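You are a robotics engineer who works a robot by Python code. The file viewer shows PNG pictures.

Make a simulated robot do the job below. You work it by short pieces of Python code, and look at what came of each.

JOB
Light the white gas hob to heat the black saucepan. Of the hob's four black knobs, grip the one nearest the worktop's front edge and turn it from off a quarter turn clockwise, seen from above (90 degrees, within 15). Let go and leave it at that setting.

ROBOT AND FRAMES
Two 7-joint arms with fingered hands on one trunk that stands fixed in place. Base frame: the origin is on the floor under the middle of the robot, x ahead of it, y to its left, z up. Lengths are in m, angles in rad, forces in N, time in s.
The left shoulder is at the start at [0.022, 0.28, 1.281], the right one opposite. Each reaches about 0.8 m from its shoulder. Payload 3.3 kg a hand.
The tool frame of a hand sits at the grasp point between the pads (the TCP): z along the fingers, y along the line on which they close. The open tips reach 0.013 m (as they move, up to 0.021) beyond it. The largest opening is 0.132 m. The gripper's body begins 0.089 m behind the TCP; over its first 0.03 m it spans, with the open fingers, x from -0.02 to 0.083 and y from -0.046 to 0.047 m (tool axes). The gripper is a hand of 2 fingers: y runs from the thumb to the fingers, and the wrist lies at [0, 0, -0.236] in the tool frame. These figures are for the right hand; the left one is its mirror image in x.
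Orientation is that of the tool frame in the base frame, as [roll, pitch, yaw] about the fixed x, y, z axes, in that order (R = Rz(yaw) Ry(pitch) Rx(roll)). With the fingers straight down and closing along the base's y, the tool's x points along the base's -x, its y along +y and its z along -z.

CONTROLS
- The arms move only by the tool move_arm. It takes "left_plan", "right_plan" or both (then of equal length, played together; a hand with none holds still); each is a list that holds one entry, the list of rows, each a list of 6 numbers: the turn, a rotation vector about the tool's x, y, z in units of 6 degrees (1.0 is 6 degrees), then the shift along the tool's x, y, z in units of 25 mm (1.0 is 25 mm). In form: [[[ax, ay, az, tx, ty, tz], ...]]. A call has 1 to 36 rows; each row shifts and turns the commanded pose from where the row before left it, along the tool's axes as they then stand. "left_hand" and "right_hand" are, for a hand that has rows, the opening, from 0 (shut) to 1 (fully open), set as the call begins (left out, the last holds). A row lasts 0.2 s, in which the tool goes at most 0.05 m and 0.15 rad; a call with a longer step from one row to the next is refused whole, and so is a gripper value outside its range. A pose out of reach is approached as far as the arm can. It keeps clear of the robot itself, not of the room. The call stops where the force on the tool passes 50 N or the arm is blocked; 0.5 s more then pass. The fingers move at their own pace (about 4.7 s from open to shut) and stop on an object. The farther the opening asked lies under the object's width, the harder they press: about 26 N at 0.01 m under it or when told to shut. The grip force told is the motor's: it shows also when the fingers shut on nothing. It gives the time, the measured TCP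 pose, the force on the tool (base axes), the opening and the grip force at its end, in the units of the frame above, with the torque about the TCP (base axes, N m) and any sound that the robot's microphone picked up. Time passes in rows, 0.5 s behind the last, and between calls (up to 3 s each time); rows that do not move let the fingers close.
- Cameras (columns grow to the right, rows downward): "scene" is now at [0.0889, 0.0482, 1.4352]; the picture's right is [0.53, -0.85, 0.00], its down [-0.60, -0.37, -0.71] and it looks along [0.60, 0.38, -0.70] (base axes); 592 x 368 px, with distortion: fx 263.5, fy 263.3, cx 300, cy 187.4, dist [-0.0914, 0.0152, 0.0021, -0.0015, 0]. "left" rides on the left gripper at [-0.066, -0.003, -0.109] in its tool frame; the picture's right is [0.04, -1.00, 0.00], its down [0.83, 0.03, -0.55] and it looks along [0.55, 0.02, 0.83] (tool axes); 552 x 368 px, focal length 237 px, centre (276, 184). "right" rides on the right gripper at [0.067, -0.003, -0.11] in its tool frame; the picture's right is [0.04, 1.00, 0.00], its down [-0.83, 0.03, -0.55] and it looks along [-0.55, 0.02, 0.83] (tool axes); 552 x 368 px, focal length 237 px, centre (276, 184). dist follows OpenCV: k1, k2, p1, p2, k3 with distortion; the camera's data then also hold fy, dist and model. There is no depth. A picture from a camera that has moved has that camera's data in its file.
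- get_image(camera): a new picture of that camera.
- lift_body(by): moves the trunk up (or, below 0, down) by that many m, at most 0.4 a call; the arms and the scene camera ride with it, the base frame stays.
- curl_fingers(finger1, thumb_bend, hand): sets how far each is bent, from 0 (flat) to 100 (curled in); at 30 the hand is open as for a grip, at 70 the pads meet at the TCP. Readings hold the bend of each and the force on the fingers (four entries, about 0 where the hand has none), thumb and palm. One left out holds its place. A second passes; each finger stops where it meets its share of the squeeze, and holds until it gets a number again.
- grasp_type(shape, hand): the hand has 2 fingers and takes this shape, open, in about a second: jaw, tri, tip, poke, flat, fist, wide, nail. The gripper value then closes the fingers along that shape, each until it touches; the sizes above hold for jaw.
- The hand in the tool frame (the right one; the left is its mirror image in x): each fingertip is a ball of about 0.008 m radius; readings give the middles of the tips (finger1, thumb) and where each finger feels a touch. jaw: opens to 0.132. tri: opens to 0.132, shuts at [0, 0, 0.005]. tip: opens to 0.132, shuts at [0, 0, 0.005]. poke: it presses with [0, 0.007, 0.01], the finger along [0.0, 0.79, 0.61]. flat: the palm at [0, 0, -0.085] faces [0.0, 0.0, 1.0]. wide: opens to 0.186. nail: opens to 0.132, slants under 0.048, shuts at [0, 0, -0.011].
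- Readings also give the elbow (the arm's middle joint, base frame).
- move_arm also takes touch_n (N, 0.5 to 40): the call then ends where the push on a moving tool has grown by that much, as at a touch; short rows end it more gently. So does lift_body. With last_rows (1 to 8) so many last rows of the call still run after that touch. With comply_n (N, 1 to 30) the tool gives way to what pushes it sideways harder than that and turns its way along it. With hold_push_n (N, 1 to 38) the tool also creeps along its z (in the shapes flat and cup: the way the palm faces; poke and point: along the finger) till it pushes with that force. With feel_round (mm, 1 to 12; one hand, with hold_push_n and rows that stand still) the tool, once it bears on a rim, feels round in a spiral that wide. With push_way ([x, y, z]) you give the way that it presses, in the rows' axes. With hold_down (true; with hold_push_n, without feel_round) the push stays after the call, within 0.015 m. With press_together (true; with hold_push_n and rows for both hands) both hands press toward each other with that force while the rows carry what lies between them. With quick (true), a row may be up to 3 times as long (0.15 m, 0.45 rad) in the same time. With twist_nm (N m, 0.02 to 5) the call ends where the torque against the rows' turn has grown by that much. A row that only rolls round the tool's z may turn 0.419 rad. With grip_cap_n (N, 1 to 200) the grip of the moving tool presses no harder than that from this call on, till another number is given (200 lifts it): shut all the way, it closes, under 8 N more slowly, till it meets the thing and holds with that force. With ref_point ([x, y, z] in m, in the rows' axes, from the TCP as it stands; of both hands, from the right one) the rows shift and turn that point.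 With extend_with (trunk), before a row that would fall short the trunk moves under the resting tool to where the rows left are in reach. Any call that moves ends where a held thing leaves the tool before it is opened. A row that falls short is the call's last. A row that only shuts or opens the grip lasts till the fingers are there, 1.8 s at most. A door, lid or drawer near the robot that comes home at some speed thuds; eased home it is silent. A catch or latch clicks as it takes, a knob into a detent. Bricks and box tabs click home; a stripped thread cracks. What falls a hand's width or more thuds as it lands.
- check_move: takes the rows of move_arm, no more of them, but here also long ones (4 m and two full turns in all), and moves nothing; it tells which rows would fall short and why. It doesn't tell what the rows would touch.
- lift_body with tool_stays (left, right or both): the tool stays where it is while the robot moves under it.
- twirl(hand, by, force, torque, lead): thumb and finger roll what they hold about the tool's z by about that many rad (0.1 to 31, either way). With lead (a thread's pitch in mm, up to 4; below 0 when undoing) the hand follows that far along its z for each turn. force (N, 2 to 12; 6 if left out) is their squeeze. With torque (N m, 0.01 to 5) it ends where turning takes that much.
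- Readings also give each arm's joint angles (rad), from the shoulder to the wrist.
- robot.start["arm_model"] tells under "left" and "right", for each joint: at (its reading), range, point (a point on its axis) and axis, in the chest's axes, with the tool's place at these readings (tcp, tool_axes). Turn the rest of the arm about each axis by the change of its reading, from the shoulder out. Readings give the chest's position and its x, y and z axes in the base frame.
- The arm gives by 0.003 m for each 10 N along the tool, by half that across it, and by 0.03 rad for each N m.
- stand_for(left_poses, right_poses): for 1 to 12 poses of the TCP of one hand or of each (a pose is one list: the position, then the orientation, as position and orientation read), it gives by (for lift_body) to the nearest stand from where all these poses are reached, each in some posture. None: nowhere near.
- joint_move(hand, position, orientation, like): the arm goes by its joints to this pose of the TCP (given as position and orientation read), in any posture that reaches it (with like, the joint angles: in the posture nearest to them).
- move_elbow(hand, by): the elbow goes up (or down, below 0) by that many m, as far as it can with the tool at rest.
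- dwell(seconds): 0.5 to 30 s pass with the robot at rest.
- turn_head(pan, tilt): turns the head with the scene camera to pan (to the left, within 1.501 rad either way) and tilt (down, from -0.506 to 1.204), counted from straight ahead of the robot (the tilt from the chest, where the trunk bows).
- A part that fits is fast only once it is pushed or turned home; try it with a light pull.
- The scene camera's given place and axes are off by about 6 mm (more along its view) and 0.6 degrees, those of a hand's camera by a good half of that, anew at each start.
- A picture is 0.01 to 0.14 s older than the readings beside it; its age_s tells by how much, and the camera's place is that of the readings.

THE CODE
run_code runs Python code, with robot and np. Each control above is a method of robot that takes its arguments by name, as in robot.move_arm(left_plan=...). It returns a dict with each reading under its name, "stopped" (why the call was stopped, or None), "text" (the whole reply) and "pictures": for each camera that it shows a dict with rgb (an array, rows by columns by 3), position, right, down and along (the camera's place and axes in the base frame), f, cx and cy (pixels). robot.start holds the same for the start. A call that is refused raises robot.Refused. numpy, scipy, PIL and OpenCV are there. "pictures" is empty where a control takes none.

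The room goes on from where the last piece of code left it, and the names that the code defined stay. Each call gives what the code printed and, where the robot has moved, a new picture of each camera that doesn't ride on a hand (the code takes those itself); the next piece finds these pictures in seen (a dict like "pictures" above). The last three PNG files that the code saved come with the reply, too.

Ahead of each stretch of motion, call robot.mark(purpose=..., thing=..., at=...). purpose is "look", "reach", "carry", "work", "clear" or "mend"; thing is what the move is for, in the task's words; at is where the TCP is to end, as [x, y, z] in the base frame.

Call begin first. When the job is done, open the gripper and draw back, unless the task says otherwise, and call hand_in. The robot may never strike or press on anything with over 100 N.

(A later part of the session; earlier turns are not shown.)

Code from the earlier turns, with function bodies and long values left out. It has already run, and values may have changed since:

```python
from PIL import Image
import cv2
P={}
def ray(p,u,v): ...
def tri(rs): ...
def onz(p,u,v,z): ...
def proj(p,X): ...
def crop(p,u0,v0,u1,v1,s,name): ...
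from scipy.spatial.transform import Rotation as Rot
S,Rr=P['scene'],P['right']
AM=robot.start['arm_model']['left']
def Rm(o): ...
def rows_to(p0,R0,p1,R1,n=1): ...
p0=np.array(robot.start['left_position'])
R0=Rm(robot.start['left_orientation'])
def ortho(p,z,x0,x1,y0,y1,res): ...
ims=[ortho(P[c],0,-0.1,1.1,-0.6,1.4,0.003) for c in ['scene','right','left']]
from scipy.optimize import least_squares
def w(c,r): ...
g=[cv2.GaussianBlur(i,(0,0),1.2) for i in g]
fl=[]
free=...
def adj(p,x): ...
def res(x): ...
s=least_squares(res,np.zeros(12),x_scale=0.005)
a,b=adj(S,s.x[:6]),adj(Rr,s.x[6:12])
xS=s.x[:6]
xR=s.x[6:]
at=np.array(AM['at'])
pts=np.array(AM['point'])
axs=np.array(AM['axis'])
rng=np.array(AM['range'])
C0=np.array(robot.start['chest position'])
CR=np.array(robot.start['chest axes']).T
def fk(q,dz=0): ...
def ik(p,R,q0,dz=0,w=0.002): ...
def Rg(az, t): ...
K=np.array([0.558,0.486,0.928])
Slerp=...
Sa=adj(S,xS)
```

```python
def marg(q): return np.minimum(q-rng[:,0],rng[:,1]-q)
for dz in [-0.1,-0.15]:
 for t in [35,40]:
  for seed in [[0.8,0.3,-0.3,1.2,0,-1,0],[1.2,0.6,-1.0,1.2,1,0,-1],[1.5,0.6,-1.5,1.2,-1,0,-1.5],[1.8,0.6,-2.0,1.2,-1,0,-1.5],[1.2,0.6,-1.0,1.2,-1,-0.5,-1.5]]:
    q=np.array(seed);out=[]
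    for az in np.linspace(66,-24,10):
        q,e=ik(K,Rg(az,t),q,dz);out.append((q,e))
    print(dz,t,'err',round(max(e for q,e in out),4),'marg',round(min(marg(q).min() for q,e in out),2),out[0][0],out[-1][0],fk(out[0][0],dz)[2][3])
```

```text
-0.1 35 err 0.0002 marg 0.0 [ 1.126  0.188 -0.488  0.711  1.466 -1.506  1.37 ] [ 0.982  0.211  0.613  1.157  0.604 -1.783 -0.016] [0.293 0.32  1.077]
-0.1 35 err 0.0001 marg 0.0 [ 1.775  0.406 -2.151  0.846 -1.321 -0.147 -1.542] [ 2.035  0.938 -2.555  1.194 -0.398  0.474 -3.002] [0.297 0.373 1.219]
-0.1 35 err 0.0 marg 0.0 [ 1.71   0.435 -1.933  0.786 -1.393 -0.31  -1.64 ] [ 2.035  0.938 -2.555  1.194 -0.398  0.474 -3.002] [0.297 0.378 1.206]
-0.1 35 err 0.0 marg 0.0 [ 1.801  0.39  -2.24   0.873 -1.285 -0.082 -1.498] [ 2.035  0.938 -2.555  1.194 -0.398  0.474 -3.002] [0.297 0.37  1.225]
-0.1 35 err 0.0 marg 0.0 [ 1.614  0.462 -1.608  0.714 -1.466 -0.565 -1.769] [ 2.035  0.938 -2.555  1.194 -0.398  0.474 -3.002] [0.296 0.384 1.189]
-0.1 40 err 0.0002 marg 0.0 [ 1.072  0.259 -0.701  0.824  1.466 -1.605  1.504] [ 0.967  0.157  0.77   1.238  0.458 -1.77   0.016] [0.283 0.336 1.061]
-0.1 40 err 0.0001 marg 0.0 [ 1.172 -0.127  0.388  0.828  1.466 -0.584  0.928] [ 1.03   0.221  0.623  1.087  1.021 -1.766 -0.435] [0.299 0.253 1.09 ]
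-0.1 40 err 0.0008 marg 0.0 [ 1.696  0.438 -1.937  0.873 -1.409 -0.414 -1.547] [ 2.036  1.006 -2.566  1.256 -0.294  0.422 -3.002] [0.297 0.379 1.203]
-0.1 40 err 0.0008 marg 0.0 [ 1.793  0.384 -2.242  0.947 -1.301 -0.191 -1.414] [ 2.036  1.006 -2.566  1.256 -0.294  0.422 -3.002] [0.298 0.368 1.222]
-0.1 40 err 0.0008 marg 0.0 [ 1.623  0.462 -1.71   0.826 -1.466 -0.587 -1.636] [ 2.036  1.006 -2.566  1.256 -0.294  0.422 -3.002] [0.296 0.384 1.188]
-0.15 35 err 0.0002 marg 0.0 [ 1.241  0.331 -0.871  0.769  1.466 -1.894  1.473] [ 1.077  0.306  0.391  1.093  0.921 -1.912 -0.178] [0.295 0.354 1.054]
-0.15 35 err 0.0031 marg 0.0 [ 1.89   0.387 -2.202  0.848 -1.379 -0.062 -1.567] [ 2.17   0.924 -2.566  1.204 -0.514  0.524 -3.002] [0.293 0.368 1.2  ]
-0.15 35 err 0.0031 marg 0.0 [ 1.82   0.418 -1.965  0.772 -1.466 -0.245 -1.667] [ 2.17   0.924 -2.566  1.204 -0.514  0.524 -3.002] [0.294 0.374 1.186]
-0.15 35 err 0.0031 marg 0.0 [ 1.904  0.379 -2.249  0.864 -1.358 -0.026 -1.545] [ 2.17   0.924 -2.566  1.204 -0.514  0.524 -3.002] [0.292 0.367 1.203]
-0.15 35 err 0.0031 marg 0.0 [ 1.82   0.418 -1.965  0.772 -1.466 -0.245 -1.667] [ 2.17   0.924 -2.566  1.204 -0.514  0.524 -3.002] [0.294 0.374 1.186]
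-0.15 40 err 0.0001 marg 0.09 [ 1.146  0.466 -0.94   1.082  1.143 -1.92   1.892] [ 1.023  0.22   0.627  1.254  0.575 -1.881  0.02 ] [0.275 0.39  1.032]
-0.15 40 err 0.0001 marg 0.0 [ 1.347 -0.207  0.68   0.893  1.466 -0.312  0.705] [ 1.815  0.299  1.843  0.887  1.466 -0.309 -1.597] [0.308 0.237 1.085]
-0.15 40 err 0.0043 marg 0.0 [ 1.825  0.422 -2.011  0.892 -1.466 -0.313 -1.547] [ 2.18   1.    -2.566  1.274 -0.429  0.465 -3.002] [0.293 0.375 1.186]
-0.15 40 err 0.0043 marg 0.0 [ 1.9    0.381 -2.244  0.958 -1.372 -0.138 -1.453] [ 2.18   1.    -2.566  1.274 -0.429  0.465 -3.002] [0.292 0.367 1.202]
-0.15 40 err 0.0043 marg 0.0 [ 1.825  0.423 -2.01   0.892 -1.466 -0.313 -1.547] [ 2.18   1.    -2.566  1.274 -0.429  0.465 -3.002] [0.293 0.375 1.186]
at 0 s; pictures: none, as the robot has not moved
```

```python
from scipy.optimize import minimize
axn=axs/np.linalg.norm(axs,axis=1)[:,None]
Ks=[np.array([[0,-a[2],a[1]],[a[2],0,-a[0]],[-a[1],a[0],0]]) for a in axn];K2=[k@k for k in Ks]
tcp=np.array(AM['tcp']);TA=np.array(AM['tool_axes']).T;I3=np.eye(3)
def fkj(q,dz=0):
    R=I3;t=np.zeros(3);Pj=[];Aj=[]
    for i in range(7):
        Pj.append(R@pts[i]+t);Aj.append(R@axn[i]);d=q[i]-at[i]
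        Ri=I3+np.sin(d)*Ks[i]+(1-np.cos(d))*K2[i]
        t=t+R@(pts[i]-Ri@pts[i]);R=R@Ri
    p=R@tcp+t;Aj=np.array(Aj)
    J=np.vstack([CR@np.cross(Aj,p-np.array(Pj)).T,CR@Aj.T])
    return CR@p+C0+[0,0,dz],CR@R@TA,J
def best(p,R,q0,dz):
    def ce(x):
        pp,RR,J=fkj(x[:7],dz);return np.r_[pp-p,Rot.from_matrix(RR@R.T).as_rotvec()]
    def je(x): return np.c_[fkj(x[:7],dz)[2],np.zeros(6)]
    A=np.r_[np.c_[np.eye(7),-np.ones(7)],np.c_[-np.eye(7),-np.ones(7)]];bb=np.r_[-rng[:,0],rng[:,1]]
    s=minimize(lambda x:-x[7],np.r_[q0,0],jac=lambda x:-np.eye(8)[7],constraints=[dict(type='eq',fun=ce,jac=je),dict(type='ineq',fun=lambda x:A@x+bb,jac=lambda x:A)],bounds=[(a-0.7,a+0.7) for a in q0]+[(-1,1)],method='SLSQP')
    return s.x[:7],s.x[7],np.linalg.norm(ce(s.x))
for dz in [-0.05,-0.1,-0.15,-0.2]:
 for t in [35,42]:
  for seed in [[1.8,0.39,-2.24,0.87,-1.28,-0.08,-1.5],[1.146,0.466,-0.94,1.082,1.143,-1.92,1.892]]:
    q=np.array(seed);o=[];qs=[]
    for az in [70,60,45,30,15,0,-15,-25,-32]:
        q,m,e=best(K,Rg(az,t),q,dz);o.append(round(m,2) if e<1e-3 else None);qs.append(q)
    print(dz,t,[None if x is None else float(x) for x in o],qs[1].round(2),qs[-2].round(2))
```

```text
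-0.05 35 [0.25, 0.32, 0.42, 0.54, 0.53, 0.3, 0.11, 0.01, -0.04] [ 1.73  0.46 -2.25  0.99 -1.15 -0.17 -1.51] [ 1.87  0.92 -2.55  1.13 -0.25  0.46 -2.99]
-0.05 35 [0.44, 0.44, 0.5, 0.57, 0.53, 0.48, 0.45, 0.44, 0.46] [ 0.87  0.32 -0.49  1.05  1.02 -1.56  1.77] [ 1.07  0.2   0.73  0.91  1.03 -1.57 -0.54]
-0.05 42 [0.23, 0.3, 0.42, 0.6, 0.51, 0.27, 0.09, 0.01, -0.02] [ 1.71  0.44 -2.27  1.07 -1.17 -0.32 -1.4 ] [ 1.85  1.   -2.56  1.2  -0.09  0.4  -2.99]
-0.05 42 [0.44, 0.46, 0.57, 0.64, 0.52, 0.54, 0.48, 0.44, 0.45] [ 0.82  0.38 -0.64  1.14  1.   -1.55  1.93] [ 0.92  0.26  1.16  0.98 -1.03 -1.57  1.11]
-0.1 35 [0.2, 0.26, 0.35, 0.46, 0.55, 0.31, 0.1, -0.01, -0.06] [ 1.86  0.46 -2.3   1.05 -1.2  -0.09 -1.5 ] [ 2.03  0.93 -2.57  1.18 -0.38  0.5  -3.01]
-0.1 35 [0.28, 0.26, 0.32, 0.37, 0.38, 0.33, 0.27, 0.27, 0.3] [ 1.01  0.38 -0.66  1.05  1.2  -1.75  1.64] [ 1.12  0.27  0.5   0.9   1.2  -1.74 -0.56]
-0.1 42 [0.18, 0.24, 0.35, 0.5, 0.55, 0.29, 0.08, -0.01, -0.06] [ 1.85  0.44 -2.32  1.15 -1.22 -0.24 -1.38] [ 2.03  1.03 -2.58  1.26 -0.24  0.43 -3.02]
-0.1 42 [0.26, 0.28, 0.39, 0.5, 0.51, 0.42, 0.3, 0.24, 0.21] [ 0.96  0.44 -0.81  1.16  1.18 -1.73  1.8 ] [ 0.98  0.12  0.97  1.27 -0.   -1.77  0.3 ]
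-0.15 35 [0.15, 0.21, 0.3, 0.39, 0.47, 0.31, 0.1, -0.02, -0.08] [ 1.98  0.44 -2.35  1.06 -1.25 -0.   -1.52] [ 2.17  0.92 -2.58  1.19 -0.5   0.55 -3.02]
-0.15 35 [0.11, 0.15, 0.2, 0.25, 0.25, 0.21, 0.16, 0.12, 0.11] [ 0.94  0.44 -0.29  1.33 -0.   -1.86  2.54] [ 1.05  0.2   0.75  1.23 -0.   -1.88  0.47]
-0.15 42 [0.14, 0.2, 0.3, 0.42, 0.55, 0.3, 0.08, -0.02, -0.08] [ 1.98  0.43 -2.36  1.18 -1.27 -0.15 -1.39] [ 2.19  1.03 -2.59  1.29 -0.37  0.47 -3.03]
-0.15 42 [0.12, 0.18, 0.27, 0.34, 0.35, 0.28, 0.19, 0.14, 0.11] [ 0.9   0.5  -0.41  1.42 -0.   -1.83  2.64] [ 1.05  0.15  0.89  1.31 -0.   -1.87  0.37]
-0.2 35 [0.09, 0.17, 0.25, 0.33, 0.41, 0.31, 0.09, -0.03, -0.1] [ 2.09  0.4  -2.4   1.01 -1.3   0.1  -1.58] [ 2.28  0.88 -2.6   1.16 -0.6   0.63 -3.03]
-0.2 35 [0.03, 0.06, 0.1, 0.14, 0.14, 0.11, 0.07, 0.04, 0.03] [ 1.06  0.44 -0.3   1.32  0.   -1.95  2.48] [ 1.15  0.24  0.68  1.22 -0.   -1.97  0.52]
-0.2 42 [0.1, 0.16, 0.25, 0.36, 0.46, 0.32, 0.09, -0.03, -0.09] [ 2.1   0.4  -2.4   1.16 -1.3  -0.06 -1.44] [ 2.32  1.01 -2.59  1.27 -0.49  0.54 -3.03]
-0.2 42 [0.04, 0.09, 0.16, 0.22, 0.23, 0.18, 0.1, 0.06, 0.04] [ 1.01  0.49 -0.4   1.42  0.   -1.92  2.57] [ 1.13  0.18  0.82  1.31 -0.   -1.95  0.44]
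at 0 s; pictures: none, as the robot has not moved
```

```python
for dz in [0,-0.05,-0.08]:
 for t in [20,25,30,35,40]:
  for seed in [[0.87,0.32,-0.49,1.05,1.02,-1.56,1.77]]:
    q=np.array(seed);o=[];qs=[]
    for az in [70,66,45,30,15,0,-15,-25,-32]:
        q,m,e=best(K,Rg(az,t),q,dz);o.append(round(m,2) if e<1e-3 else None);qs.append(q)
    print(dz,t,[None if x is None else float(x) for x in o],qs[1].round(2),qs[-2].round(2))
for t in [30,35,40]:
    print(t,[robot.stand_for(left_poses=[list(K)+list(Rot.from_matrix(Rg(az,t)).as_euler('xyz'))])['text'] for az in [70,66,60,55,44,21,-2,-20,-26,-32]])
```

```text
0 20 [0.57, 0.59, 0.59, 0.58, 0.57, 0.58, 0.61, 0.58, 0.54] [ 1.02  0.2  -0.11  0.62  0.72 -1.42  1.91] [ 1.09  0.25  0.56  0.61  0.69 -1.43 -0.09]
0 25 [0.6, 0.6, 0.6, 0.58, 0.56, 0.54, 0.57, 0.62, 0.58] [ 0.96  0.2  -0.2   0.71  0.81 -1.41  1.89] [ 1.09  0.22  0.7   0.66  0.84 -1.38 -0.32]
0 30 [0.6, 0.61, 0.62, 0.61, 0.59, 0.65, 0.61, 0.61, 0.6] [ 0.9   0.21 -0.29  0.79  0.86 -1.4   1.92] [ 0.87  0.38  0.76  0.77 -0.86 -1.4   1.19]
0 35 [0.61, 0.61, 0.66, 0.66, 0.68, 0.66, 0.62, 0.61, 0.62] [ 0.85  0.24 -0.41  0.87  0.86 -1.4   2.02] [ 0.84  0.33  0.9   0.84 -0.86 -1.4   1.1 ]
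0 40 [0.61, 0.61, 0.7, 0.73, 0.79, 0.63, 0.61, 0.61, 0.62] [ 0.82  0.27 -0.54  0.92  0.86 -1.4   2.12] [ 0.83  0.28  1.04  0.89 -0.86 -1.4   1.  ]
-0.05 20 [0.51, 0.5, 0.44, 0.44, 0.44, 0.44, 0.46, 0.5, 0.48] [ 1.13  0.2  -0.19  0.59  0.97 -1.51  1.67] [ 1.2   0.27  0.45  0.57  0.96 -1.5  -0.29]
-0.05 25 [0.48, 0.46, 0.44, 0.45, 0.45, 0.44, 0.44, 0.46, 0.5] [ 1.04  0.23 -0.31  0.74  1.01 -1.55  1.72] [ 1.14  0.25  0.52  0.72  1.   -1.54 -0.37]
-0.05 30 [0.45, 0.44, 0.46, 0.5, 0.5, 0.47, 0.44, 0.44, 0.47] [ 0.98  0.26 -0.42  0.85  1.02 -1.57  1.79] [ 1.1   0.23  0.62  0.82  1.02 -1.56 -0.46]
-0.05 35 [0.44, 0.44, 0.5, 0.57, 0.53, 0.48, 0.45, 0.44, 0.46] [ 0.93  0.29 -0.54  0.93  1.03 -1.57  1.88] [ 1.07  0.2   0.73  0.91  1.03 -1.57 -0.54]
-0.05 40 [0.44, 0.44, 0.55, 0.62, 0.52, 0.52, 0.47, 0.44, 0.45] [ 0.9   0.33 -0.66  0.99  1.03 -1.57  1.98] [ 0.93  0.27  1.11  0.96 -1.03 -1.57  1.15]
-0.08 20 [0.44, 0.42, 0.35, 0.34, 0.33, 0.34, 0.37, 0.42, 0.44] [ 1.19  0.22 -0.26  0.58  1.05 -1.59  1.6 ] [ 1.25  0.29  0.36  0.56  1.04 -1.58 -0.32]
-0.08 25 [0.39, 0.37, 0.33, 0.34, 0.34, 0.33, 0.34, 0.37, 0.42] [ 1.11  0.25 -0.39  0.73  1.1  -1.64  1.64] [ 1.18  0.28  0.41  0.71  1.09 -1.63 -0.4 ]
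-0.08 30 [0.36, 0.34, 0.35, 0.38, 0.39, 0.36, 0.33, 0.35, 0.39] [ 1.05  0.29 -0.51  0.85  1.12 -1.66  1.71] [ 1.13  0.26  0.5   0.82  1.12 -1.66 -0.48]
-0.08 35 [0.34, 0.33, 0.39, 0.45, 0.46, 0.41, 0.34, 0.33, 0.36] [ 1.    0.32 -0.63  0.94  1.13 -1.67  1.79] [ 1.09  0.24  0.59  0.91  1.13 -1.67 -0.55]
-0.08 40 [0.33, 0.33, 0.45, 0.54, 0.51, 0.45, 0.36, 0.33, 0.35] [ 0.97  0.36 -0.75  1.01  1.13 -1.67  1.89] [ 1.08  0.22  0.7   0.98  1.13 -1.68 -0.63]
30 ['by: -0.2', 'by: -0.2', 'by: -0.2', 'by: -0.2', 'by: -0.2', 'by: -0.1', 'by: -0.2', 'by: -0.2', 'by: -0.2', 'by: -0.2']
35 ['by: -0.2', 'by: -0.2', 'by: -0.2', 'by: -0.2', 'by: -0.1', 'by: -0.1', 'by: -0.1', 'by: -0.2', 'by: -0.2', 'by: -0.2']
40 ['by: -0.2', 'by: -0.2', 'by: -0.2', 'by: -0.2', 'by: -0.1', 'by: -0.1', 'by: -0.1', 'by: -0.2', 'by: -0.2', 'by: -0.2']
at 0 s; pictures: scene
```

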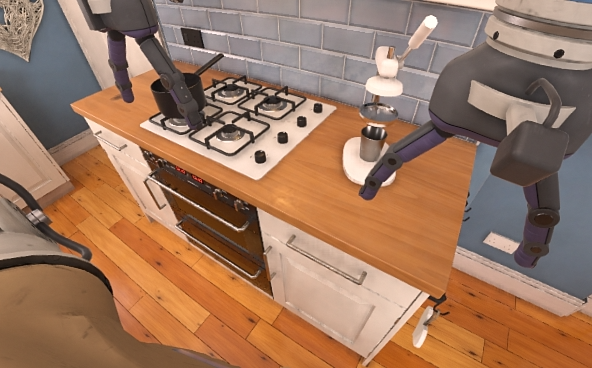

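```python
print(fk(np.array([0.9,0.21,-0.29,0.79,0.86,-1.4,1.92]))[2])
for t in [20,30]:
  for az in [66,21,-24]:
    r=robot.check_move(left_plan=[rows_to(p0,R0,K,Rg(az,t),6)])
    print(t,az,r['text'].split('\n')[0])
print({k:v for k,v in r.items() if k!='text'})
for t in [10,15,20,25]:
    print(t,[robot.stand_for(left_poses=[list(K)+list(Rot.from_matrix(Rg(az,t)).as_euler('xyz'))])['text'] for az in [70,66,60,55,44,21,-2,-20,-26,-32]])
```

```text
[[0.022 0.213 1.281]
 [0.022 0.279 1.281]
 [0.089 0.297 1.227]
 [0.262 0.332 1.122]
 [0.462 0.332 1.109]
 [0.509 0.379 1.131]
 [0.52  0.404 1.083]]
20 66 left hand would fall short: row 5, 6 (row 5: joint 1, 2 at its end (1 is at the shoulder); short by 0.014 m and 0.035 rad; another posture of the arm reaches the last pose; with extend_with the robot looks for a place from which the rows are in reach)
20 21 left hand would fall short: row 6 (row 6: joint 1, 2 at its end (1 is at the shoulder); short by 0.04 m and 0.035 rad; another posture of the arm reaches the last pose; with extend_with the robot looks for a place from which the rows are in reach)
20 -24 left hand would fall short: row 6 (row 6: joint 1, 2 at its end (1 is at the shoulder); short by 0.041 m and 0.052 rad; another posture of the arm reaches the last pose; with extend_with the robot looks for a place from which the rows are in reach)
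30 66 left hand would fall short: row 5, 6 (row 5: joint 1, 2 at its end (1 is at the shoulder); short by 0.014 m and 0.035 rad; another posture of the arm reaches the last pose; with extend_with the robot looks for a place from which the rows are in reach)
30 21 left hand would fall short: row 6 (row 6: joint 1, 2 at its end (1 is at the shoulder); short by 0.021 m and 0.035 rad; another posture of the arm reaches the last pose; with extend_with the robot looks for a place from which the rows are in reach)
30 -24 left hand would fall short: row 6 (row 6: joint 1 at its end (1 is at the shoulder); short by 0.033 m and 0.052 rad; another posture of the arm reaches the last pose; with extend_with the robot looks for a place from which the rows are in reach)
{'stopped': None, 'left hand would fall short': 'row 6 (row 6: joint 1 at its end (1 is at the shoulder); short by 0.033 m and 0.052 rad; another posture of the arm reaches the last pose; with extend_with the robot looks for a place from which the rows are in reach)', 'left fingertips at the last pose, as now bent (base frame)': [[0.589, 0.551, 0.925], [0.528, 0.415, 0.925]], 'pictures': {}}
10 ['by: None', 'by: None', 'by: None', 'by: None', 'by: -0.1', 'by: -0.1', 'by: -0.1', 'by: None', 'by: None', 'by: None']
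15 ['by: -0.1', 'by: -0.1', 'by: -0.1', 'by: -0.1', 'by: -0.1', 'by: -0.1', 'by: -0.1', 'by: -0.1', 'by: -0.1', 'by: -0.2']
20 ['by: -0.1', 'by: -0.1', 'by: -0.1', 'by: -0.1', 'by: -0.1', 'by: -0.1', 'by: -0.1', 'by: -0.1', 'by: -0.1', 'by: -0.1']
25 ['by: -0.2', 'by: -0.2', 'by: -0.2', 'by: -0.2', 'by: -0.2', 'by: -0.2', 'by: -0.2', 'by: -0.2', 'by: -0.2', 'by: -0.2']
at 0 s; pictures: scene
```

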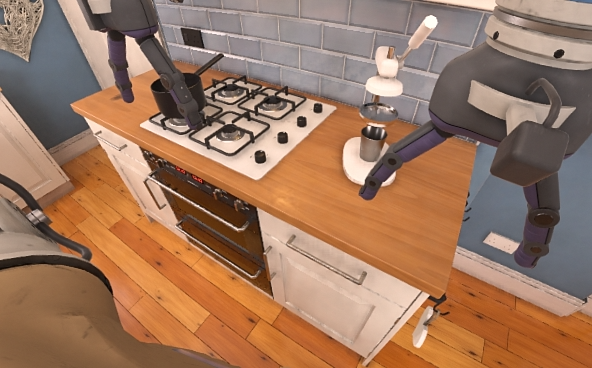

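```python
Rf=np.diag([-1.,-1,1])
for name,seed,flip,dzs in [('same',[-1.0,2.4,0.7,1.3,-0.6,0,-1.5],0,[-0.1,-0.2]),('out',[1.6,0.46,-2.2,0.9,-1.1,-0.2,-1.5],0,[0,-0.1]),('outflip',[1.4,0.46,-1.5,0.9,-1.1,-0.5,1.5],1,[0])]:
 for dz in dzs:
  for t in [15,20,25,30]:
    q=np.array(seed);o=[];qs=[]
    for az in [90,80,66,55,45,30,15,0,-10,-25,-35,-45]:
        q,m,e=best(K,Rg(az,t)@(Rf if flip else I3),q,dz);o.append(round(m,2) if e<1e-3 else None);qs.append(q)
    print(name,dz,t,[None if x is None else float(x) for x in o],qs[1].round(2),qs[-4].round(2))
```

```text
same -0.1 15 [None, -0.37, -0.31, -0.24, -0.17, -0.09, -0.04, -0.02, -0.02, -0.04, -0.06, -0.15] [-1.33  2.94 -0.05  0.57 -0.52  1.07 -0.86] [-1.17  2.59  0.4   0.85 -0.61  0.76 -2.68]
same -0.1 20 [None, -0.41, -0.29, -0.16, -0.08, -0.0, 0.04, 0.06, 0.06, 0.04, -0.01, -0.11] [-1.34  2.98  0.03  0.58 -0.73  0.96 -0.99] [-1.09  2.5   0.38  1.04 -0.5   0.61 -2.62]
same -0.1 25 [None, -0.44, -0.24, -0.11, -0.03, 0.05, 0.1, 0.13, 0.13, 0.09, 0.02, -0.09] [-1.36  3.01  0.1   0.58 -0.88  0.84 -1.07] [-1.03  2.44  0.33  1.19 -0.38  0.49 -2.57]
same -0.1 30 [None, -0.47, -0.2, -0.08, -0.01, 0.08, 0.15, 0.18, 0.18, 0.13, 0.04, -0.09] [-1.38  3.03  0.17  0.57 -1.01  0.72 -1.13] [-0.97  2.39  0.27  1.3  -0.27  0.38 -2.54]
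same -0.2 15 [None, -0.41, -0.38, -0.33, -0.28, -0.2, -0.15, -0.12, -0.11, -0.11, -0.08, -0.06] [-1.26  2.97 -0.19  0.37 -0.6   1.37 -0.98] [-1.    2.68  0.26  0.76 -0.68  1.01 -2.71]
same -0.2 20 [None, -0.46, -0.4, -0.4, -0.39, -0.38, -0.35, -0.29, -0.3, -0.33, -0.32, -0.27] [-1.36  3.02 -0.23  0.2  -0.86  1.4  -1.18] [-1.45  2.84  0.24 -0.17 -1.22  1.45 -3.3 ]
same -0.2 25 [None, -0.49, -0.36, -0.18, -0.03, 0.08, 0.15, 0.18, 0.15, 0.09, 0.06, 0.04] [-1.19  3.06 -0.1   0.58 -0.85  1.09 -1.09] [-0.92  2.42  0.62  1.05 -0.87  0.58 -2.86]
same -0.2 30 [None, -0.52, -0.3, -0.07, 0.03, 0.15, 0.22, 0.26, 0.23, 0.16, 0.13, 0.11] [-1.2   3.09 -0.04  0.58 -0.99  0.97 -1.17] [-0.83  2.33  0.56  1.22 -0.73  0.48 -2.77]
out 0 15 [None, -0.63, -0.32, -0.07, 0.18, 0.42, 0.38, 0.23, 0.13, -0.01, -0.09, None] [ 1.46  0.22 -3.2   0.23 -0.35  1.1  -0.7 ] [ 1.62  0.55 -2.44  0.61 -0.7   0.64 -2.87]
out 0 20 [None, -0.58, -0.09, 0.38, 0.44, 0.5, 0.46, 0.28, 0.17, 0.02, -0.06, -0.1] [ 1.47  0.16 -3.15  0.29 -0.57  0.98 -0.85] [ 1.68  0.69 -2.4   0.86 -0.61  0.46 -2.83]
out 0 25 [None, -0.55, 0.15, 0.41, 0.47, 0.55, 0.5, 0.3, 0.19, 0.04, -0.04, -0.07] [ 1.47  0.12 -3.12  0.32 -0.7   0.88 -0.91] [ 1.71  0.79 -2.38  1.01 -0.52  0.33 -2.82]
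out 0 30 [None, -0.55, 0.15, 0.42, 0.49, 0.59, 0.51, 0.31, 0.19, 0.04, -0.02, -0.03] [ 1.46  0.08 -3.12  0.33 -0.79  0.8  -0.92] [ 1.71  0.87 -2.38  1.13 -0.42  0.23 -2.81]
out -0.1 15 [None, None, -0.3, -0.05, 0.2, 0.3, 0.33, 0.18, 0.07, -0.08, -0.17, -0.25] [ 1.82  0.2  -2.92  0.49 -1.01  1.04 -1.18] [ 1.88  0.57 -2.5   0.71 -0.89  0.71 -2.93]
out -0.1 20 [None, None, -0.01, 0.26, 0.31, 0.36, 0.4, 0.25, 0.13, -0.04, -0.13, -0.2] [ 1.73  0.16 -3.04  0.42 -0.9   0.98 -1.16] [ 1.95  0.7  -2.44  0.95 -0.81  0.53 -2.87]
out -0.1 25 [None, -0.43, 0.22, 0.29, 0.33, 0.4, 0.46, 0.29, 0.16, -0.01, -0.11, -0.17] [ 1.71  0.12 -2.99  0.42 -1.01  0.87 -1.21] [ 1.99  0.81 -2.41  1.11 -0.74  0.39 -2.84]
out -0.1 30 [None, -0.36, 0.23, 0.29, 0.35, 0.43, 0.5, 0.31, 0.17, -0.01, -0.09, -0.15] [ 1.69  0.1  -2.92  0.41 -1.11  0.73 -1.26] [ 2.01  0.91 -2.4   1.24 -0.66  0.28 -2.83]
outflip 0 15 [None, None, -0.32, -0.07, 0.18, 0.42, 0.47, 0.43, 0.33, 0.09, -0.07, None] [ 1.63  0.24 -2.67  0.42 -1.13  0.8   1.96] [ 1.52  0.49 -2.24  0.36 -0.91  0.64  0.02]
outflip 0 20 [None, None, -0.09, 0.38, 0.44, 0.5, 0.55, 0.57, 0.58, 0.43, 0.19, -0.07] [ 1.59  0.18 -2.76  0.4  -1.07  0.77  1.98] [ 1.55  0.7  -1.99  0.71 -0.89  0.33  0.01]
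outflip 0 25 [None, None, 0.28, 0.41, 0.47, 0.55, 0.61, 0.65, 0.66, 0.64, 0.42, 0.11] [ 1.55  0.13 -2.89  0.39 -1.01  0.76  2.03] [ 1.53  0.84 -1.9   0.92 -0.81  0.2   0.03]
outflip 0 30 [None, None, 0.35, 0.42, 0.49, 0.59, 0.68, 0.73, 0.75, 0.72, 0.56, 0.25] [ 1.47  0.1  -2.9   0.34 -0.93  0.67  2.07] [ 1.47  0.94 -1.82  1.06 -0.72  0.11  0.03]
at 0 s; pictures: none, as the robot has not moved
```

```python
t=27;az0=62
pre=K-Rg(az0,t)[:,2]*0.12
print(pre)
rs=np.random.RandomState(0);sol=[]
def ikn(p,R,q,dz=0):
    q=q.copy()
    for i in range(60):
        pp,RR,J=fkj(q,dz);e=np.r_[p-pp,0.3*Rot.from_matrix(R@RR.T).as_rotvec()];J=J*np.array([1,1,1,.3,.3,.3])[:,None]
        if np.linalg.norm(e)<1e-4: break
        d=J.T@np.linalg.solve(J@J.T+1e-4*np.eye(6),e);q=np.clip(q+d*min(1,0.4/np.abs(d).max()),rng[:,0],rng[:,1])
    return q,np.linalg.norm(e)
def way(q,pe):
    dev=0;zmin=9;tilt=0;rot=0;Rp=R0
    for f in np.linspace(0,1,30):
        pp,RR,_=fkj(at+(q-at)*f);u=(pe-p0);s_=np.clip((pp-p0)@u/(u@u),0,1)
        dev=max(dev,np.linalg.norm(pp-p0-s_*u));zmin=min(zmin,pp[2]);tilt=max(tilt,np.degrees(np.arccos(min(1,-RR[2,2]))));rot+=np.degrees(Rot.from_matrix(RR@Rp.T).magnitude());Rp=RR
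    return np.array([dev,zmin,tilt,rot])
for flip in [0,1]:
    sol=[]
    for i in range(150):
        q,e=ikn(pre,Rg(az0,t)@(Rf if flip else I3),rng[:,0]+rs.rand(7)*(rng[:,1]-rng[:,0]))
        if e<1e-3 and all(np.abs(q-s_).max()>0.35 for s_ in sol): sol.append(q)
    for q in sorted(sol,key=lambda q:q[2]): print(flip,q.round(2),way(q,pre).round(2),fk(q)[2][3])
```

```text
[0.532 0.438 1.035]
0 [ 2.03  0.35 -2.57  1.23 -1.08  0.22 -1.25] [  0.21   0.92  43.14 162.47] [0.284 0.365 1.381]
0 [ 1.8   0.5  -1.93  1.05 -1.47 -0.18 -1.53] [  0.15   0.95  32.23 139.91] [0.287 0.396 1.329]
0 [ 0.92  0.43 -0.55  1.34  0.65 -1.99  2.19] [  0.36   1.03  92.54 411.78] [0.252 0.388 1.135]
0 [ 0.86  0.37 -0.3   1.39  0.16 -1.96  2.5 ] [  0.33   1.03  84.83 414.05] [0.246 0.378 1.12 ]
0 [ 0.85  0.28 -0.05  1.38 -0.38 -1.97  2.84] [  0.3    1.03  75.97 416.18] [0.25  0.359 1.115]
0 [ 1.43 -0.31  1.05  1.05  1.47 -0.18  0.44] [  0.53   1.03 175.75 369.43] [0.306 0.213 1.252]
0 [ 1.57 -0.37  1.4   1.15  1.27  0.06  0.3 ] [  0.54   1.03 164.16 361.54] [0.304 0.2   1.282]
0 [ 1.85 -0.36  2.01  1.31  0.8   0.36 -0.02] [  0.56   1.02 147.33 351.39] [0.297 0.2   1.344]
0 [ 2.07 -0.21  2.57  1.39  0.22  0.49 -0.4 ] [  0.58   0.99 138.43 347.74] [0.288 0.234 1.396]
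1 [ 2.03  0.35 -2.57  1.23 -1.08  0.22  1.9 ] [  0.21   0.92  43.13 290.88] [0.284 0.365 1.381]
1 [ 1.87  0.47 -2.11  1.1  -1.38 -0.06  1.68] [  0.16   0.94  34.68 276.98] [0.286 0.391 1.343]
1 [ 0.88  0.4  -0.41  1.38  0.37 -1.97 -0.78] [  0.34   1.03  88.18 267.15] [0.247 0.383 1.125]
1 [ 0.84  0.32 -0.15  1.39 -0.17 -1.96 -0.43] [  0.31   1.03  79.41 261.76] [0.247 0.367 1.115]
1 [ 0.86  0.25  0.03  1.35 -0.57 -1.98 -0.18] [  0.3    1.03  73.03 258.41] [0.254 0.353 1.117]
1 [ 1.43 -0.31  1.05  1.05  1.47 -0.18 -2.7 ] [  0.53   1.03 175.75 353.54] [0.306 0.213 1.252]
1 [ 1.62 -0.38  1.52  1.19  1.19  0.13 -2.9 ] [  0.55   1.03 160.21 373.39] [0.303 0.198 1.294]
1 [ 1.93 -0.33  2.19  1.34  0.63  0.42  3.  ] [  0.57   1.02 143.62 389.59] [0.294 0.207 1.363]
1 [ 2.07 -0.21  2.57  1.39  0.22  0.49  2.74] [  0.58   0.99 138.43 377.49] [0.288 0.234 1.396]
at 0 s; pictures: none, as the robot has not moved
```

```python
azs=[50,45,40,35,30,15,0,-15,-30,-40,-45,-50,-55,-60,-65]
print(azs)
for dz in [-0.17,-0.2,-0.24,-0.28,-0.32]:
  for t in [30,35,40,45]:
    q=np.array([-1.0,2.4,0.9,1.3,-1.0,0,-1.8]);o=[];qs=[]
    for az in azs:
        q,m,e=best(K,Rg(az,t),q,dz);o.append(round(m,2) if e<1e-3 else None);qs.append(q)
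    print(dz,t,[None if x is None else float(x) for x in o],qs[3].round(2),qs[-3].round(2))
```

```text
[50, 45, 40, 35, 30, 15, 0, -15, -30, -40, -45, -50, -55, -60, -65]
-0.17 30 [-0.01, 0.04, 0.07, 0.11, 0.14, 0.22, 0.26, 0.23, 0.16, 0.13, 0.09, 0.01, -0.11, None, None] [-1.04  2.46  0.88  1.24 -1.14  0.01 -2.  ] [-1.26  2.48  0.36  0.47 -0.03  1.35 -3.11]
-0.17 35 [0.02, 0.06, 0.1, 0.14, 0.18, 0.27, 0.32, 0.28, 0.21, 0.17, 0.1, 0.0, -0.13, None, None] [-1.01  2.42  0.84  1.39 -1.09 -0.11 -1.91] [-1.28  2.42  0.44  0.48 -0.01  1.33 -3.13]
-0.17 40 [0.03, 0.07, 0.12, 0.16, 0.2, 0.31, 0.37, 0.31, 0.25, 0.17, 0.08, -0.02, -0.17, None, None] [-0.99  2.4   0.8   1.5  -1.05 -0.24 -1.84] [-1.32  2.37  0.54  0.48 -0.01  1.33 -3.17]
-0.17 45 [0.02, 0.07, 0.12, 0.17, 0.22, 0.34, 0.41, 0.34, 0.29, 0.16, 0.06, -0.07, -0.22, None, None] [-0.98  2.39  0.77  1.6  -1.03 -0.37 -1.77] [-1.37  2.33  0.66  0.46 -0.03  1.35 -3.22]
-0.2 30 [-0.01, 0.03, 0.07, 0.11, 0.15, 0.22, 0.26, 0.21, 0.14, 0.12, 0.11, 0.05, -0.08, None, None] [-1.04  2.45  1.01  1.17 -1.26 -0.01 -2.09] [-1.23  2.49  0.34  0.4  -0.02  1.42 -3.08]
-0.2 35 [0.02, 0.07, 0.11, 0.15, 0.19, 0.28, 0.33, 0.26, 0.2, 0.18, 0.16, 0.06, -0.08, None, None] [-1.    2.41  0.96  1.34 -1.2  -0.11 -1.98] [-1.23  2.43  0.41  0.45  0.01  1.4  -3.09]
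-0.2 40 [0.04, 0.09, 0.13, 0.18, 0.22, 0.33, 0.39, 0.31, 0.24, 0.23, 0.15, 0.04, -0.11, None, None] [-0.97  2.39  0.91  1.47 -1.16 -0.23 -1.89] [-1.26  2.38  0.5   0.46  0.02  1.39 -3.11]
-0.2 45 [0.04, 0.09, 0.15, 0.19, 0.24, 0.37, 0.44, 0.33, 0.28, 0.24, 0.14, 0.01, -0.15, None, None] [-0.96  2.37  0.87  1.58 -1.13 -0.34 -1.82] [-1.3   2.34  0.61  0.46  0.01  1.39 -3.15]
-0.24 30 [-0.07, -0.01, 0.04, 0.08, 0.12, 0.21, 0.24, 0.17, 0.11, 0.09, 0.09, 0.08, None, None, None] [-1.02  2.49  1.12  1.05 -1.39 -0.01 -2.19] [-1.26  2.53  0.37  0.2   0.    1.59 -3.03]
-0.24 35 [-0.02, 0.04, 0.09, 0.14, 0.18, 0.28, 0.32, 0.24, 0.17, 0.15, 0.15, 0.1, -0.13, None, None] [-0.98  2.43  1.07  1.25 -1.33 -0.1  -2.06] [-1.28  2.5   0.45  0.2   0.    1.58 -3.05]
-0.24 40 [0.01, 0.07, 0.12, 0.18, 0.23, 0.34, 0.39, 0.29, 0.23, 0.22, 0.21, 0.1, -0.08, None, None] [-0.95  2.39  1.04  1.4  -1.29 -0.21 -1.97] [-1.23  2.42  0.5   0.34 -0.    1.5  -3.08]
-0.24 45 [0.02, 0.08, 0.15, 0.21, 0.26, 0.39, 0.43, 0.32, 0.27, 0.27, 0.22, 0.09, -0.09, None, None] [-0.94  2.36  1.01  1.52 -1.26 -0.32 -1.89] [-1.25  2.37  0.59  0.38  0.01  1.48 -3.1 ]
-0.28 30 [-0.18, -0.1, -0.04, 0.01, 0.05, 0.14, 0.17, 0.11, 0.06, 0.05, 0.08, -0.02, None, None, None] [-0.96  2.56  1.13  0.9  -1.46  0.05 -2.29] [-1.17  2.55  0.32  0.2   0.    1.61 -2.92]
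-0.28 35 [-0.08, -0.02, 0.03, 0.08, 0.13, 0.24, 0.27, 0.19, 0.14, 0.12, 0.13, 0.1, None, None, None] [-0.91  2.48  1.07  1.15 -1.38 -0.03 -2.13] [-1.2   2.51  0.41  0.2   0.    1.62 -2.98]
-0.28 40 [-0.03, 0.02, 0.08, 0.13, 0.18, 0.32, 0.35, 0.26, 0.2, 0.19, 0.19, 0.12, None, None, None] [-0.87  2.43  1.03  1.32 -1.33 -0.13 -2.02] [-1.23  2.46  0.52  0.2   0.    1.63 -3.03]
-0.28 45 [-0.01, 0.05, 0.11, 0.17, 0.23, 0.38, 0.41, 0.31, 0.25, 0.25, 0.25, 0.13, None, None, None] [-0.85  2.4   0.99  1.46 -1.3  -0.23 -1.92] [-1.26  2.43  0.61  0.2   0.    1.62 -3.06]
-0.32 30 [-0.34, -0.26, -0.18, -0.11, -0.06, 0.04, 0.06, 0.02, 0.0, 0.05, None, None, None, None, None] [-0.94  2.68  1.15  0.62 -1.54  0.08 -2.47] [-1.09  2.57  0.27  0.2   0.    1.63 -2.8 ]
-0.32 35 [-0.17, -0.1, -0.04, 0.01, 0.06, 0.17, 0.2, 0.13, 0.09, 0.09, 0.09, None, None, None, None] [-0.87  2.55  1.09  0.99 -1.45  0.02 -2.24] [-1.11  2.53  0.37  0.2   0.    1.63 -2.87]
-0.32 40 [-0.09, -0.03, 0.02, 0.08, 0.13, 0.25, 0.3, 0.22, 0.16, 0.15, 0.16, None, None, None, None] [-0.82  2.49  1.04  1.21 -1.39 -0.06 -2.1 ] [-1.13  2.49  0.46  0.2   0.    1.63 -2.92]
-0.32 45 [-0.06, 0.0, 0.06, 0.12, 0.18, 0.32, 0.37, 0.28, 0.23, 0.22, 0.22, 0.11, None, None, None] [-0.79  2.44  1.    1.37 -1.34 -0.16 -1.99] [-1.16  2.44  0.56  0.2   0.    1.63 -2.97]
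at 0 s; pictures: none, as the robot has not moved
```

```python
THING="the hob's black knob nearest the worktop's front edge"
robot.mark(purpose="reach",thing=THING,at=[0.258,0.383,1.068])
r=robot.lift_body(by=-0.2);print(r['text']);st=r
P1={}
for c in ['scene','left','right']:
    p=robot.get_image(camera=c)['pictures'][c];P1[c]=p
    print(c,p['position'],p['along'])
    im=Image.fromarray(p['rgb']); im.resize((im.width*2,im.height*2),Image.LANCZOS).save(f'{c}1.png')
```

```text
time: 3.0
left_position: [0.2567, 0.3823, 1.0681]
left_orientation: [-3.139, -0.001, 3.141]
left_ft_force: [0.0, 0.8, 0.3]
left_wrist_torque: [0.02, 0.0, -0.03]
left_opening: 0.132
left_grasp_force: 0.1
left_shape: jaw
left_bend: [30.0, 30.0]
left_finger forces: [0.1, 0.0, 0.0, 0.0, 0.0, 0.0]
left_fingertips: [[-0.0003, 0.0743, 0.0042], [0.0003, -0.0751, 0.0052]]
left_joint angles: [0.162, 2.562, 0.412, 2.011, -1.395, 1.082, -2.417]
left_elbow: [0.038, 0.4312, 1.331]
right_position: [0.2833, 0.0158, 1.0425]
right_orientation: [-3.139, -0.001, -3.141]
right_ft_force: [0.3, 0.5, 0.1]
right_wrist_torque: [-0.01, -0.02, -0.02]
right_opening: 0.1318
right_grasp_force: 0.0
right_shape: jaw
right_bend: [30.0, 30.0]
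right_finger forces: [0.0, 0.1, 0.1, 0.0, 0.0, 0.1]
right_fingertips: [[0.0003, 0.0742, 0.0048], [0.0008, -0.074, 0.0048]]
right_joint angles: [2.618, -0.236, -1.662, 1.344, -1.468, 0.995, 1.587]
right_elbow: [0.1928, -0.1828, 1.3074]
trunk travel left (down, up): [-0.362, 0.399]
chest position: [0.0163, 0.0013, 1.0808]
chest axes: [[0.9974, -0.0001, -0.0726], [0.0, 1.0, -0.0018], [0.0726, 0.0018, 0.9974]]
head pan, tilt: [0.559, 0.777]
scene [0.108 0.048 1.234] [ 0.603  0.377 -0.703]
left [0.323 0.38  1.177] [-0.553  0.021 -0.833]
right [0.216 0.011 1.155] [ 0.551  0.023 -0.834]
at 3 s; pictures: scene, scene1.png, left1.png, right1.png
```

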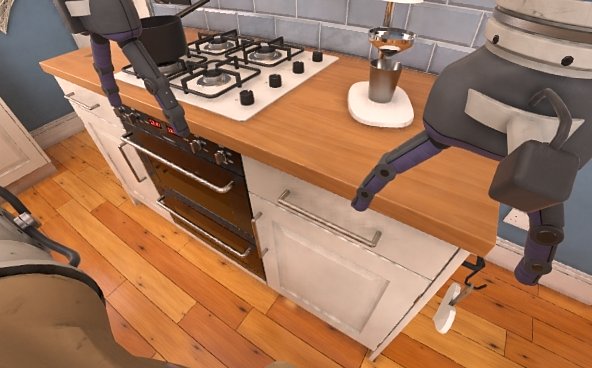

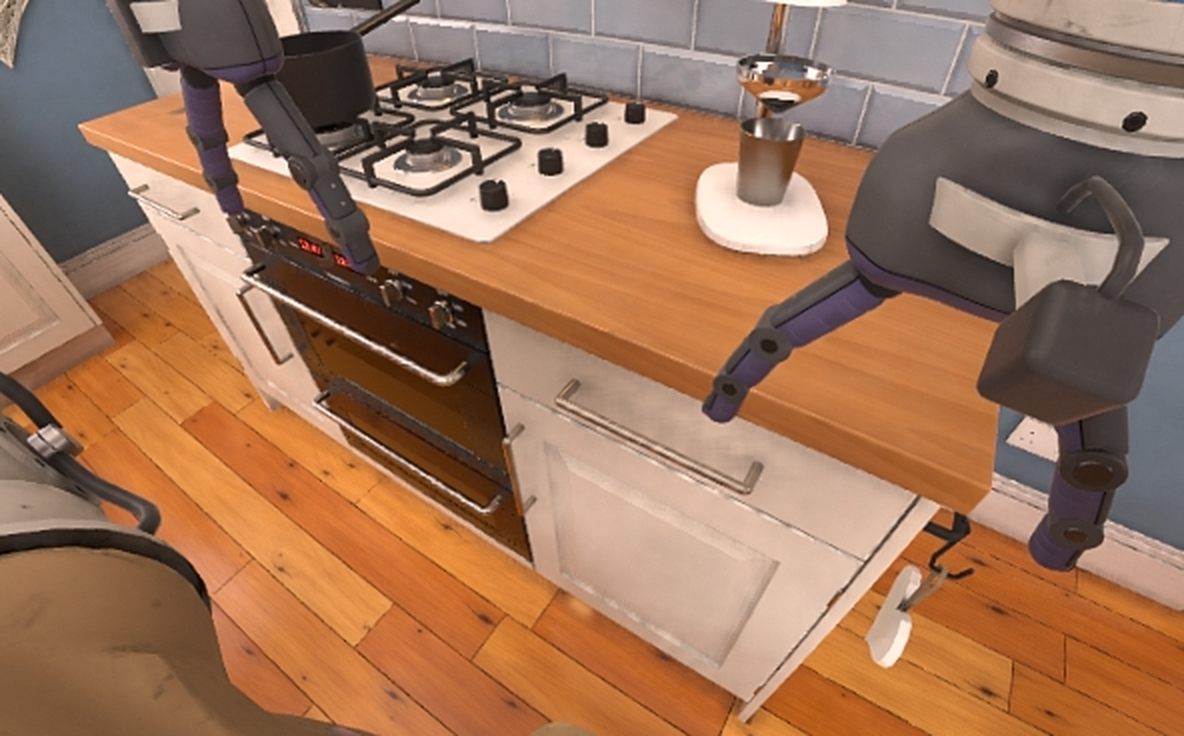

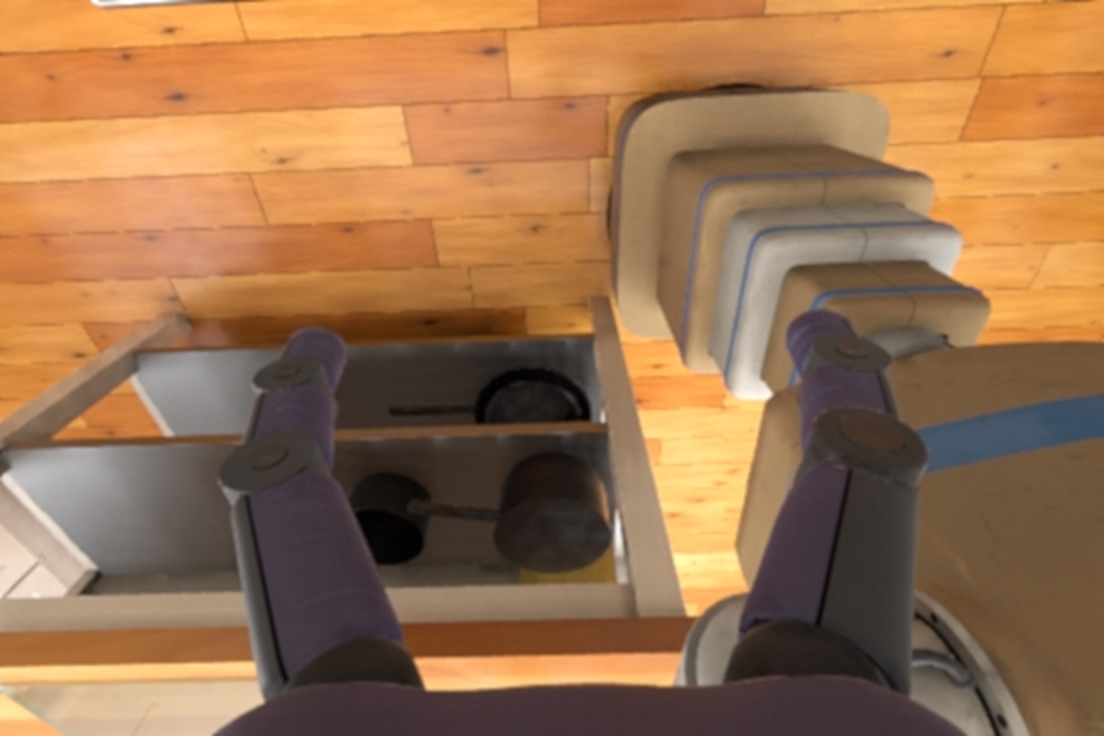

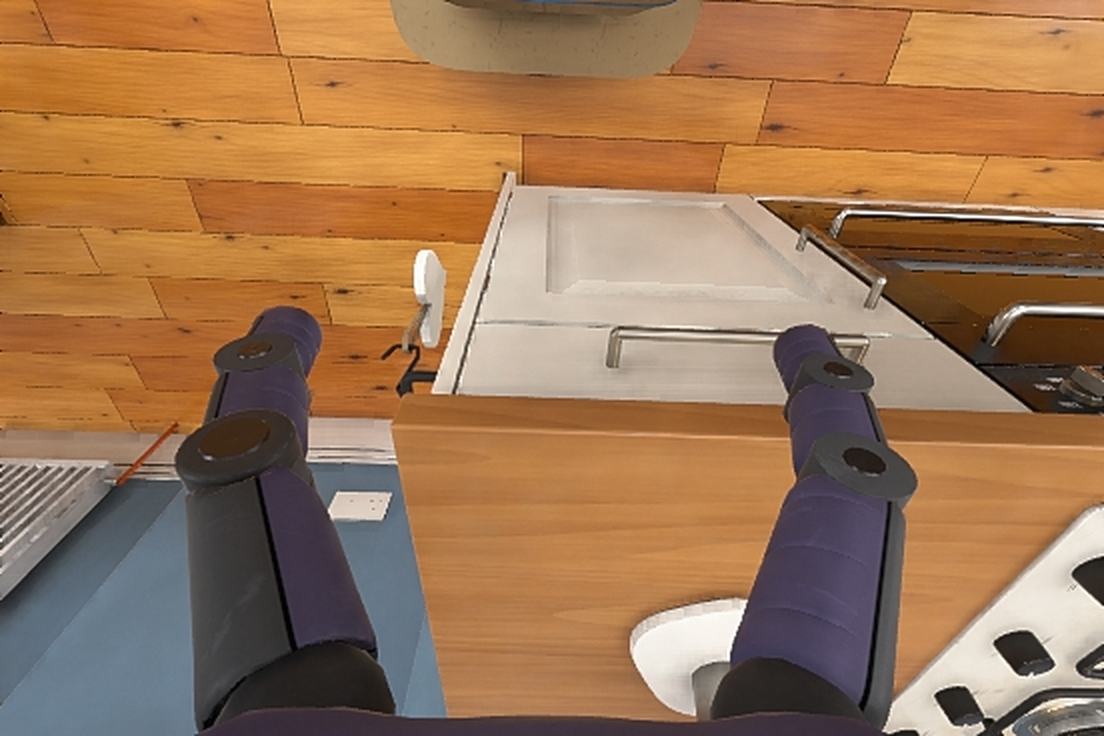

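```python
crop(P1['scene'],225,70,295,125,14,'a.png')
crop(P['scene'],238,125,308,182,14,'b.png')
def dark_c(p,u0,v0,u1,v1):
    g=p['rgb'][v0:v1,u0:u1].astype(float).mean(2);w_=np.clip((190-g)/(190-70),0,1)
    V,U=np.mgrid[v0:v1,u0:u1];return (U*w_).sum()/w_.sum(),(V*w_).sum()/w_.sum()
c0=dark_c(S,252,147,269,166);c1=dark_c(P1['scene'],237,87,257,108);cr=dark_c(Rr,459,200,485,223);print(c0,c1,cr)
S1=adj(P1['scene'],xS)
print(tri([ray(Sa,*c0),ray(S1,*c1)]),tri([ray(S,*c0),ray(P1['scene'],*c1)]),tri([ray(Sa,*c0),ray(S1,*c1),ray(adj(Rr,xR),*cr)]))
C0=np.array(st['chest position']);CR=np.array(st['chest axes']).T
print(fkj(np.array(st['left_joint angles']))[0])
```

```text
(np.float64(259.80826406823064), np.float64(156.65517914885305)) (np.float64(246.30858651480386), np.float64(97.2433030160617)) (np.float64(472.0667735677237), np.float64(210.8652848715208))
(array([0.555, 0.485, 0.93 ]), [0.0001, 0.0001]) (array([0.562, 0.489, 0.939]), [0.0006, 0.0006]) (array([0.558, 0.488, 0.927]), [0.0009, 0.0005, 0.0008])
[0.253 0.379 1.071]
at 3 s; pictures: a.png, b.png
```

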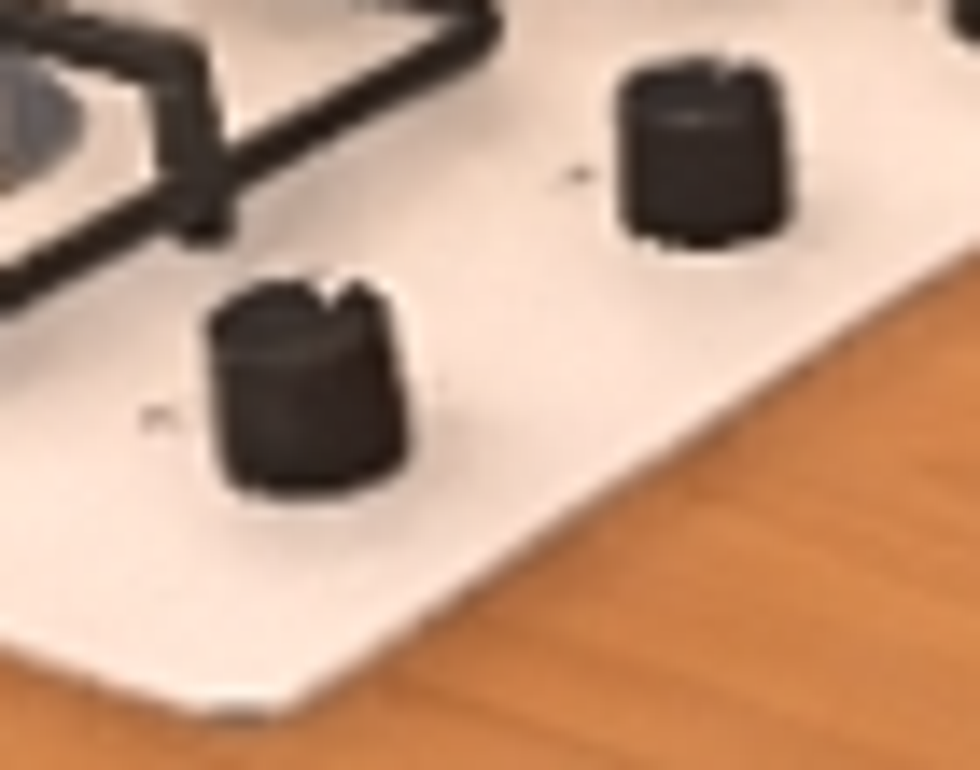

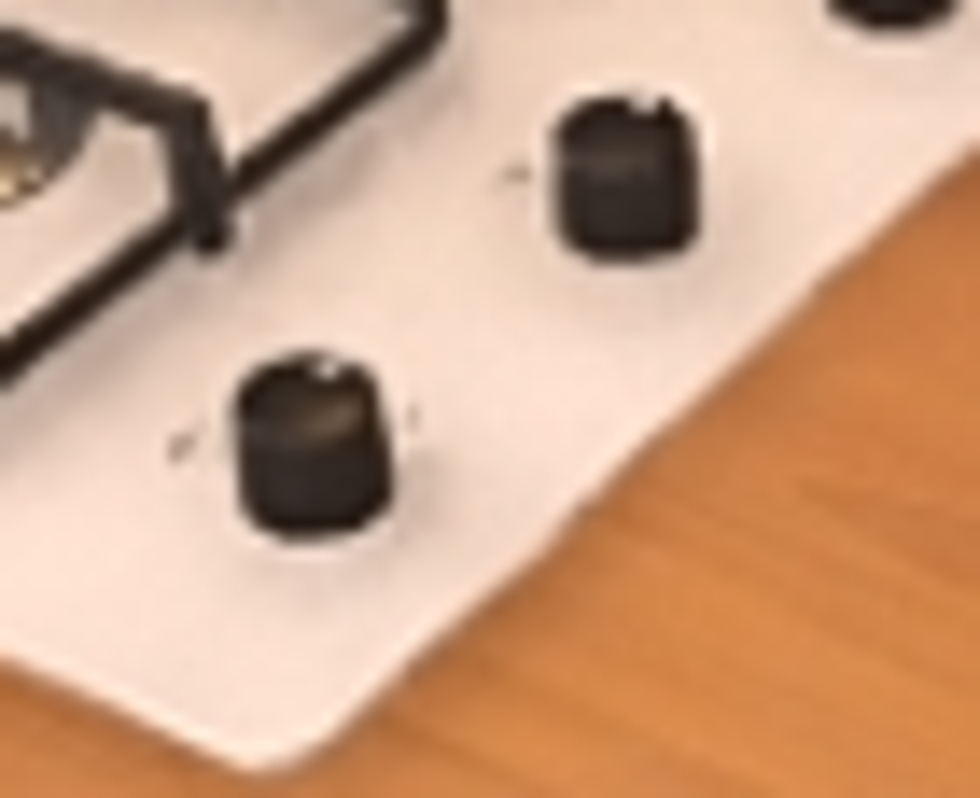

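```python
K=np.array([0.556,0.486,0.933])
def rows_path(p,R,poses):
    rows=[]
    for p1,R1 in poses:
        rows.append([float(x) for x in np.r_[Rot.from_matrix(R.T@R1).as_rotvec()/np.radians(6),R.T@(p1-p)/0.025]]);p,R=p1,R1
    return rows
def seg(p,R,p1,R1,n,ease=False):
    sl=Slerp([0,1],Rot.from_matrix([R,R1]));fs=np.arange(1,n+1)/n
    if ease: fs=0.5-0.5*np.cos(np.pi*fs)
    return [(p+(p1-p)*f,sl(min(1,f)).as_matrix()) for f in fs]
pc=np.array(st['left_position']);Rc=Rm(st['left_orientation'])
for t in [28,33,38]:
  for az0 in [42,47,52]:
    Rs=Rg(az0,t);pre=K-Rs[:,2]*0.07;Re=Rg(az0-94,t)
    poses=seg(pc,Rc,pre,Rs,12)+seg(pre,Rs,K,Rs,3)+[(K,Rg(az0-94*i/14,t)) for i in range(1,15)]+seg(K,Re,K+[-0.05,0.02,0.09],Re,4)
    print(t,az0,robot.check_move(left_plan=[rows_path(pc,Rc,poses)])['text'].split('\n')[0][:170])
azs=[55,50,45,40,30,15,0,-15,-30,-40,-45,-50,-55]
for t in [28,33,38]:
    q=np.array([-1.0,2.4,0.9,1.3,-1.0,0,-1.8]);o=[]
    for az in azs:
        q,m,e=best(K,Rg(az,t),q,0);o.append(round(float(m),2) if e<1e-3 else None)
    print(t,o)
```

```text
28 42 every row is in reach
28 47 left hand would fall short: row 12 (row 12: joint 2, 5 at its end (1 is at the shoulder); short by 0.013 m and 0.035 rad; another posture of the arm reaches the last pose
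28 52 left hand would fall short: row 11, 12 (row 11: joint 2, 5 at its end (1 is at the shoulder); short by 0.022 m and 0.07 rad; another posture of the arm reaches the last p
33 42 every row is in reach
33 47 every row is in reach
33 52 left hand would fall short: row 12 (row 12: joint 2, 5 at its end (1 is at the shoulder); short by 0.026 m and 0.087 rad; another posture of the arm reaches the last pose
38 42 every row is in reach
38 47 every row is in reach
38 52 left hand would fall short: row 12 (row 12: joint 2, 5 at its end (1 is at the shoulder); short by 0.025 m and 0.087 rad; another posture of the arm reaches the last pose
28 [-0.04, 0.01, 0.06, 0.1, 0.17, 0.26, 0.29, 0.2, 0.13, 0.11, 0.1, 0.1, 0.1]
33 [-0.01, 0.04, 0.09, 0.14, 0.23, 0.32, 0.36, 0.26, 0.19, 0.16, 0.16, 0.16, 0.11]
38 [0.01, 0.06, 0.12, 0.17, 0.27, 0.37, 0.41, 0.3, 0.23, 0.22, 0.22, 0.2, 0.09]
at 3 s; pictures: scene
```

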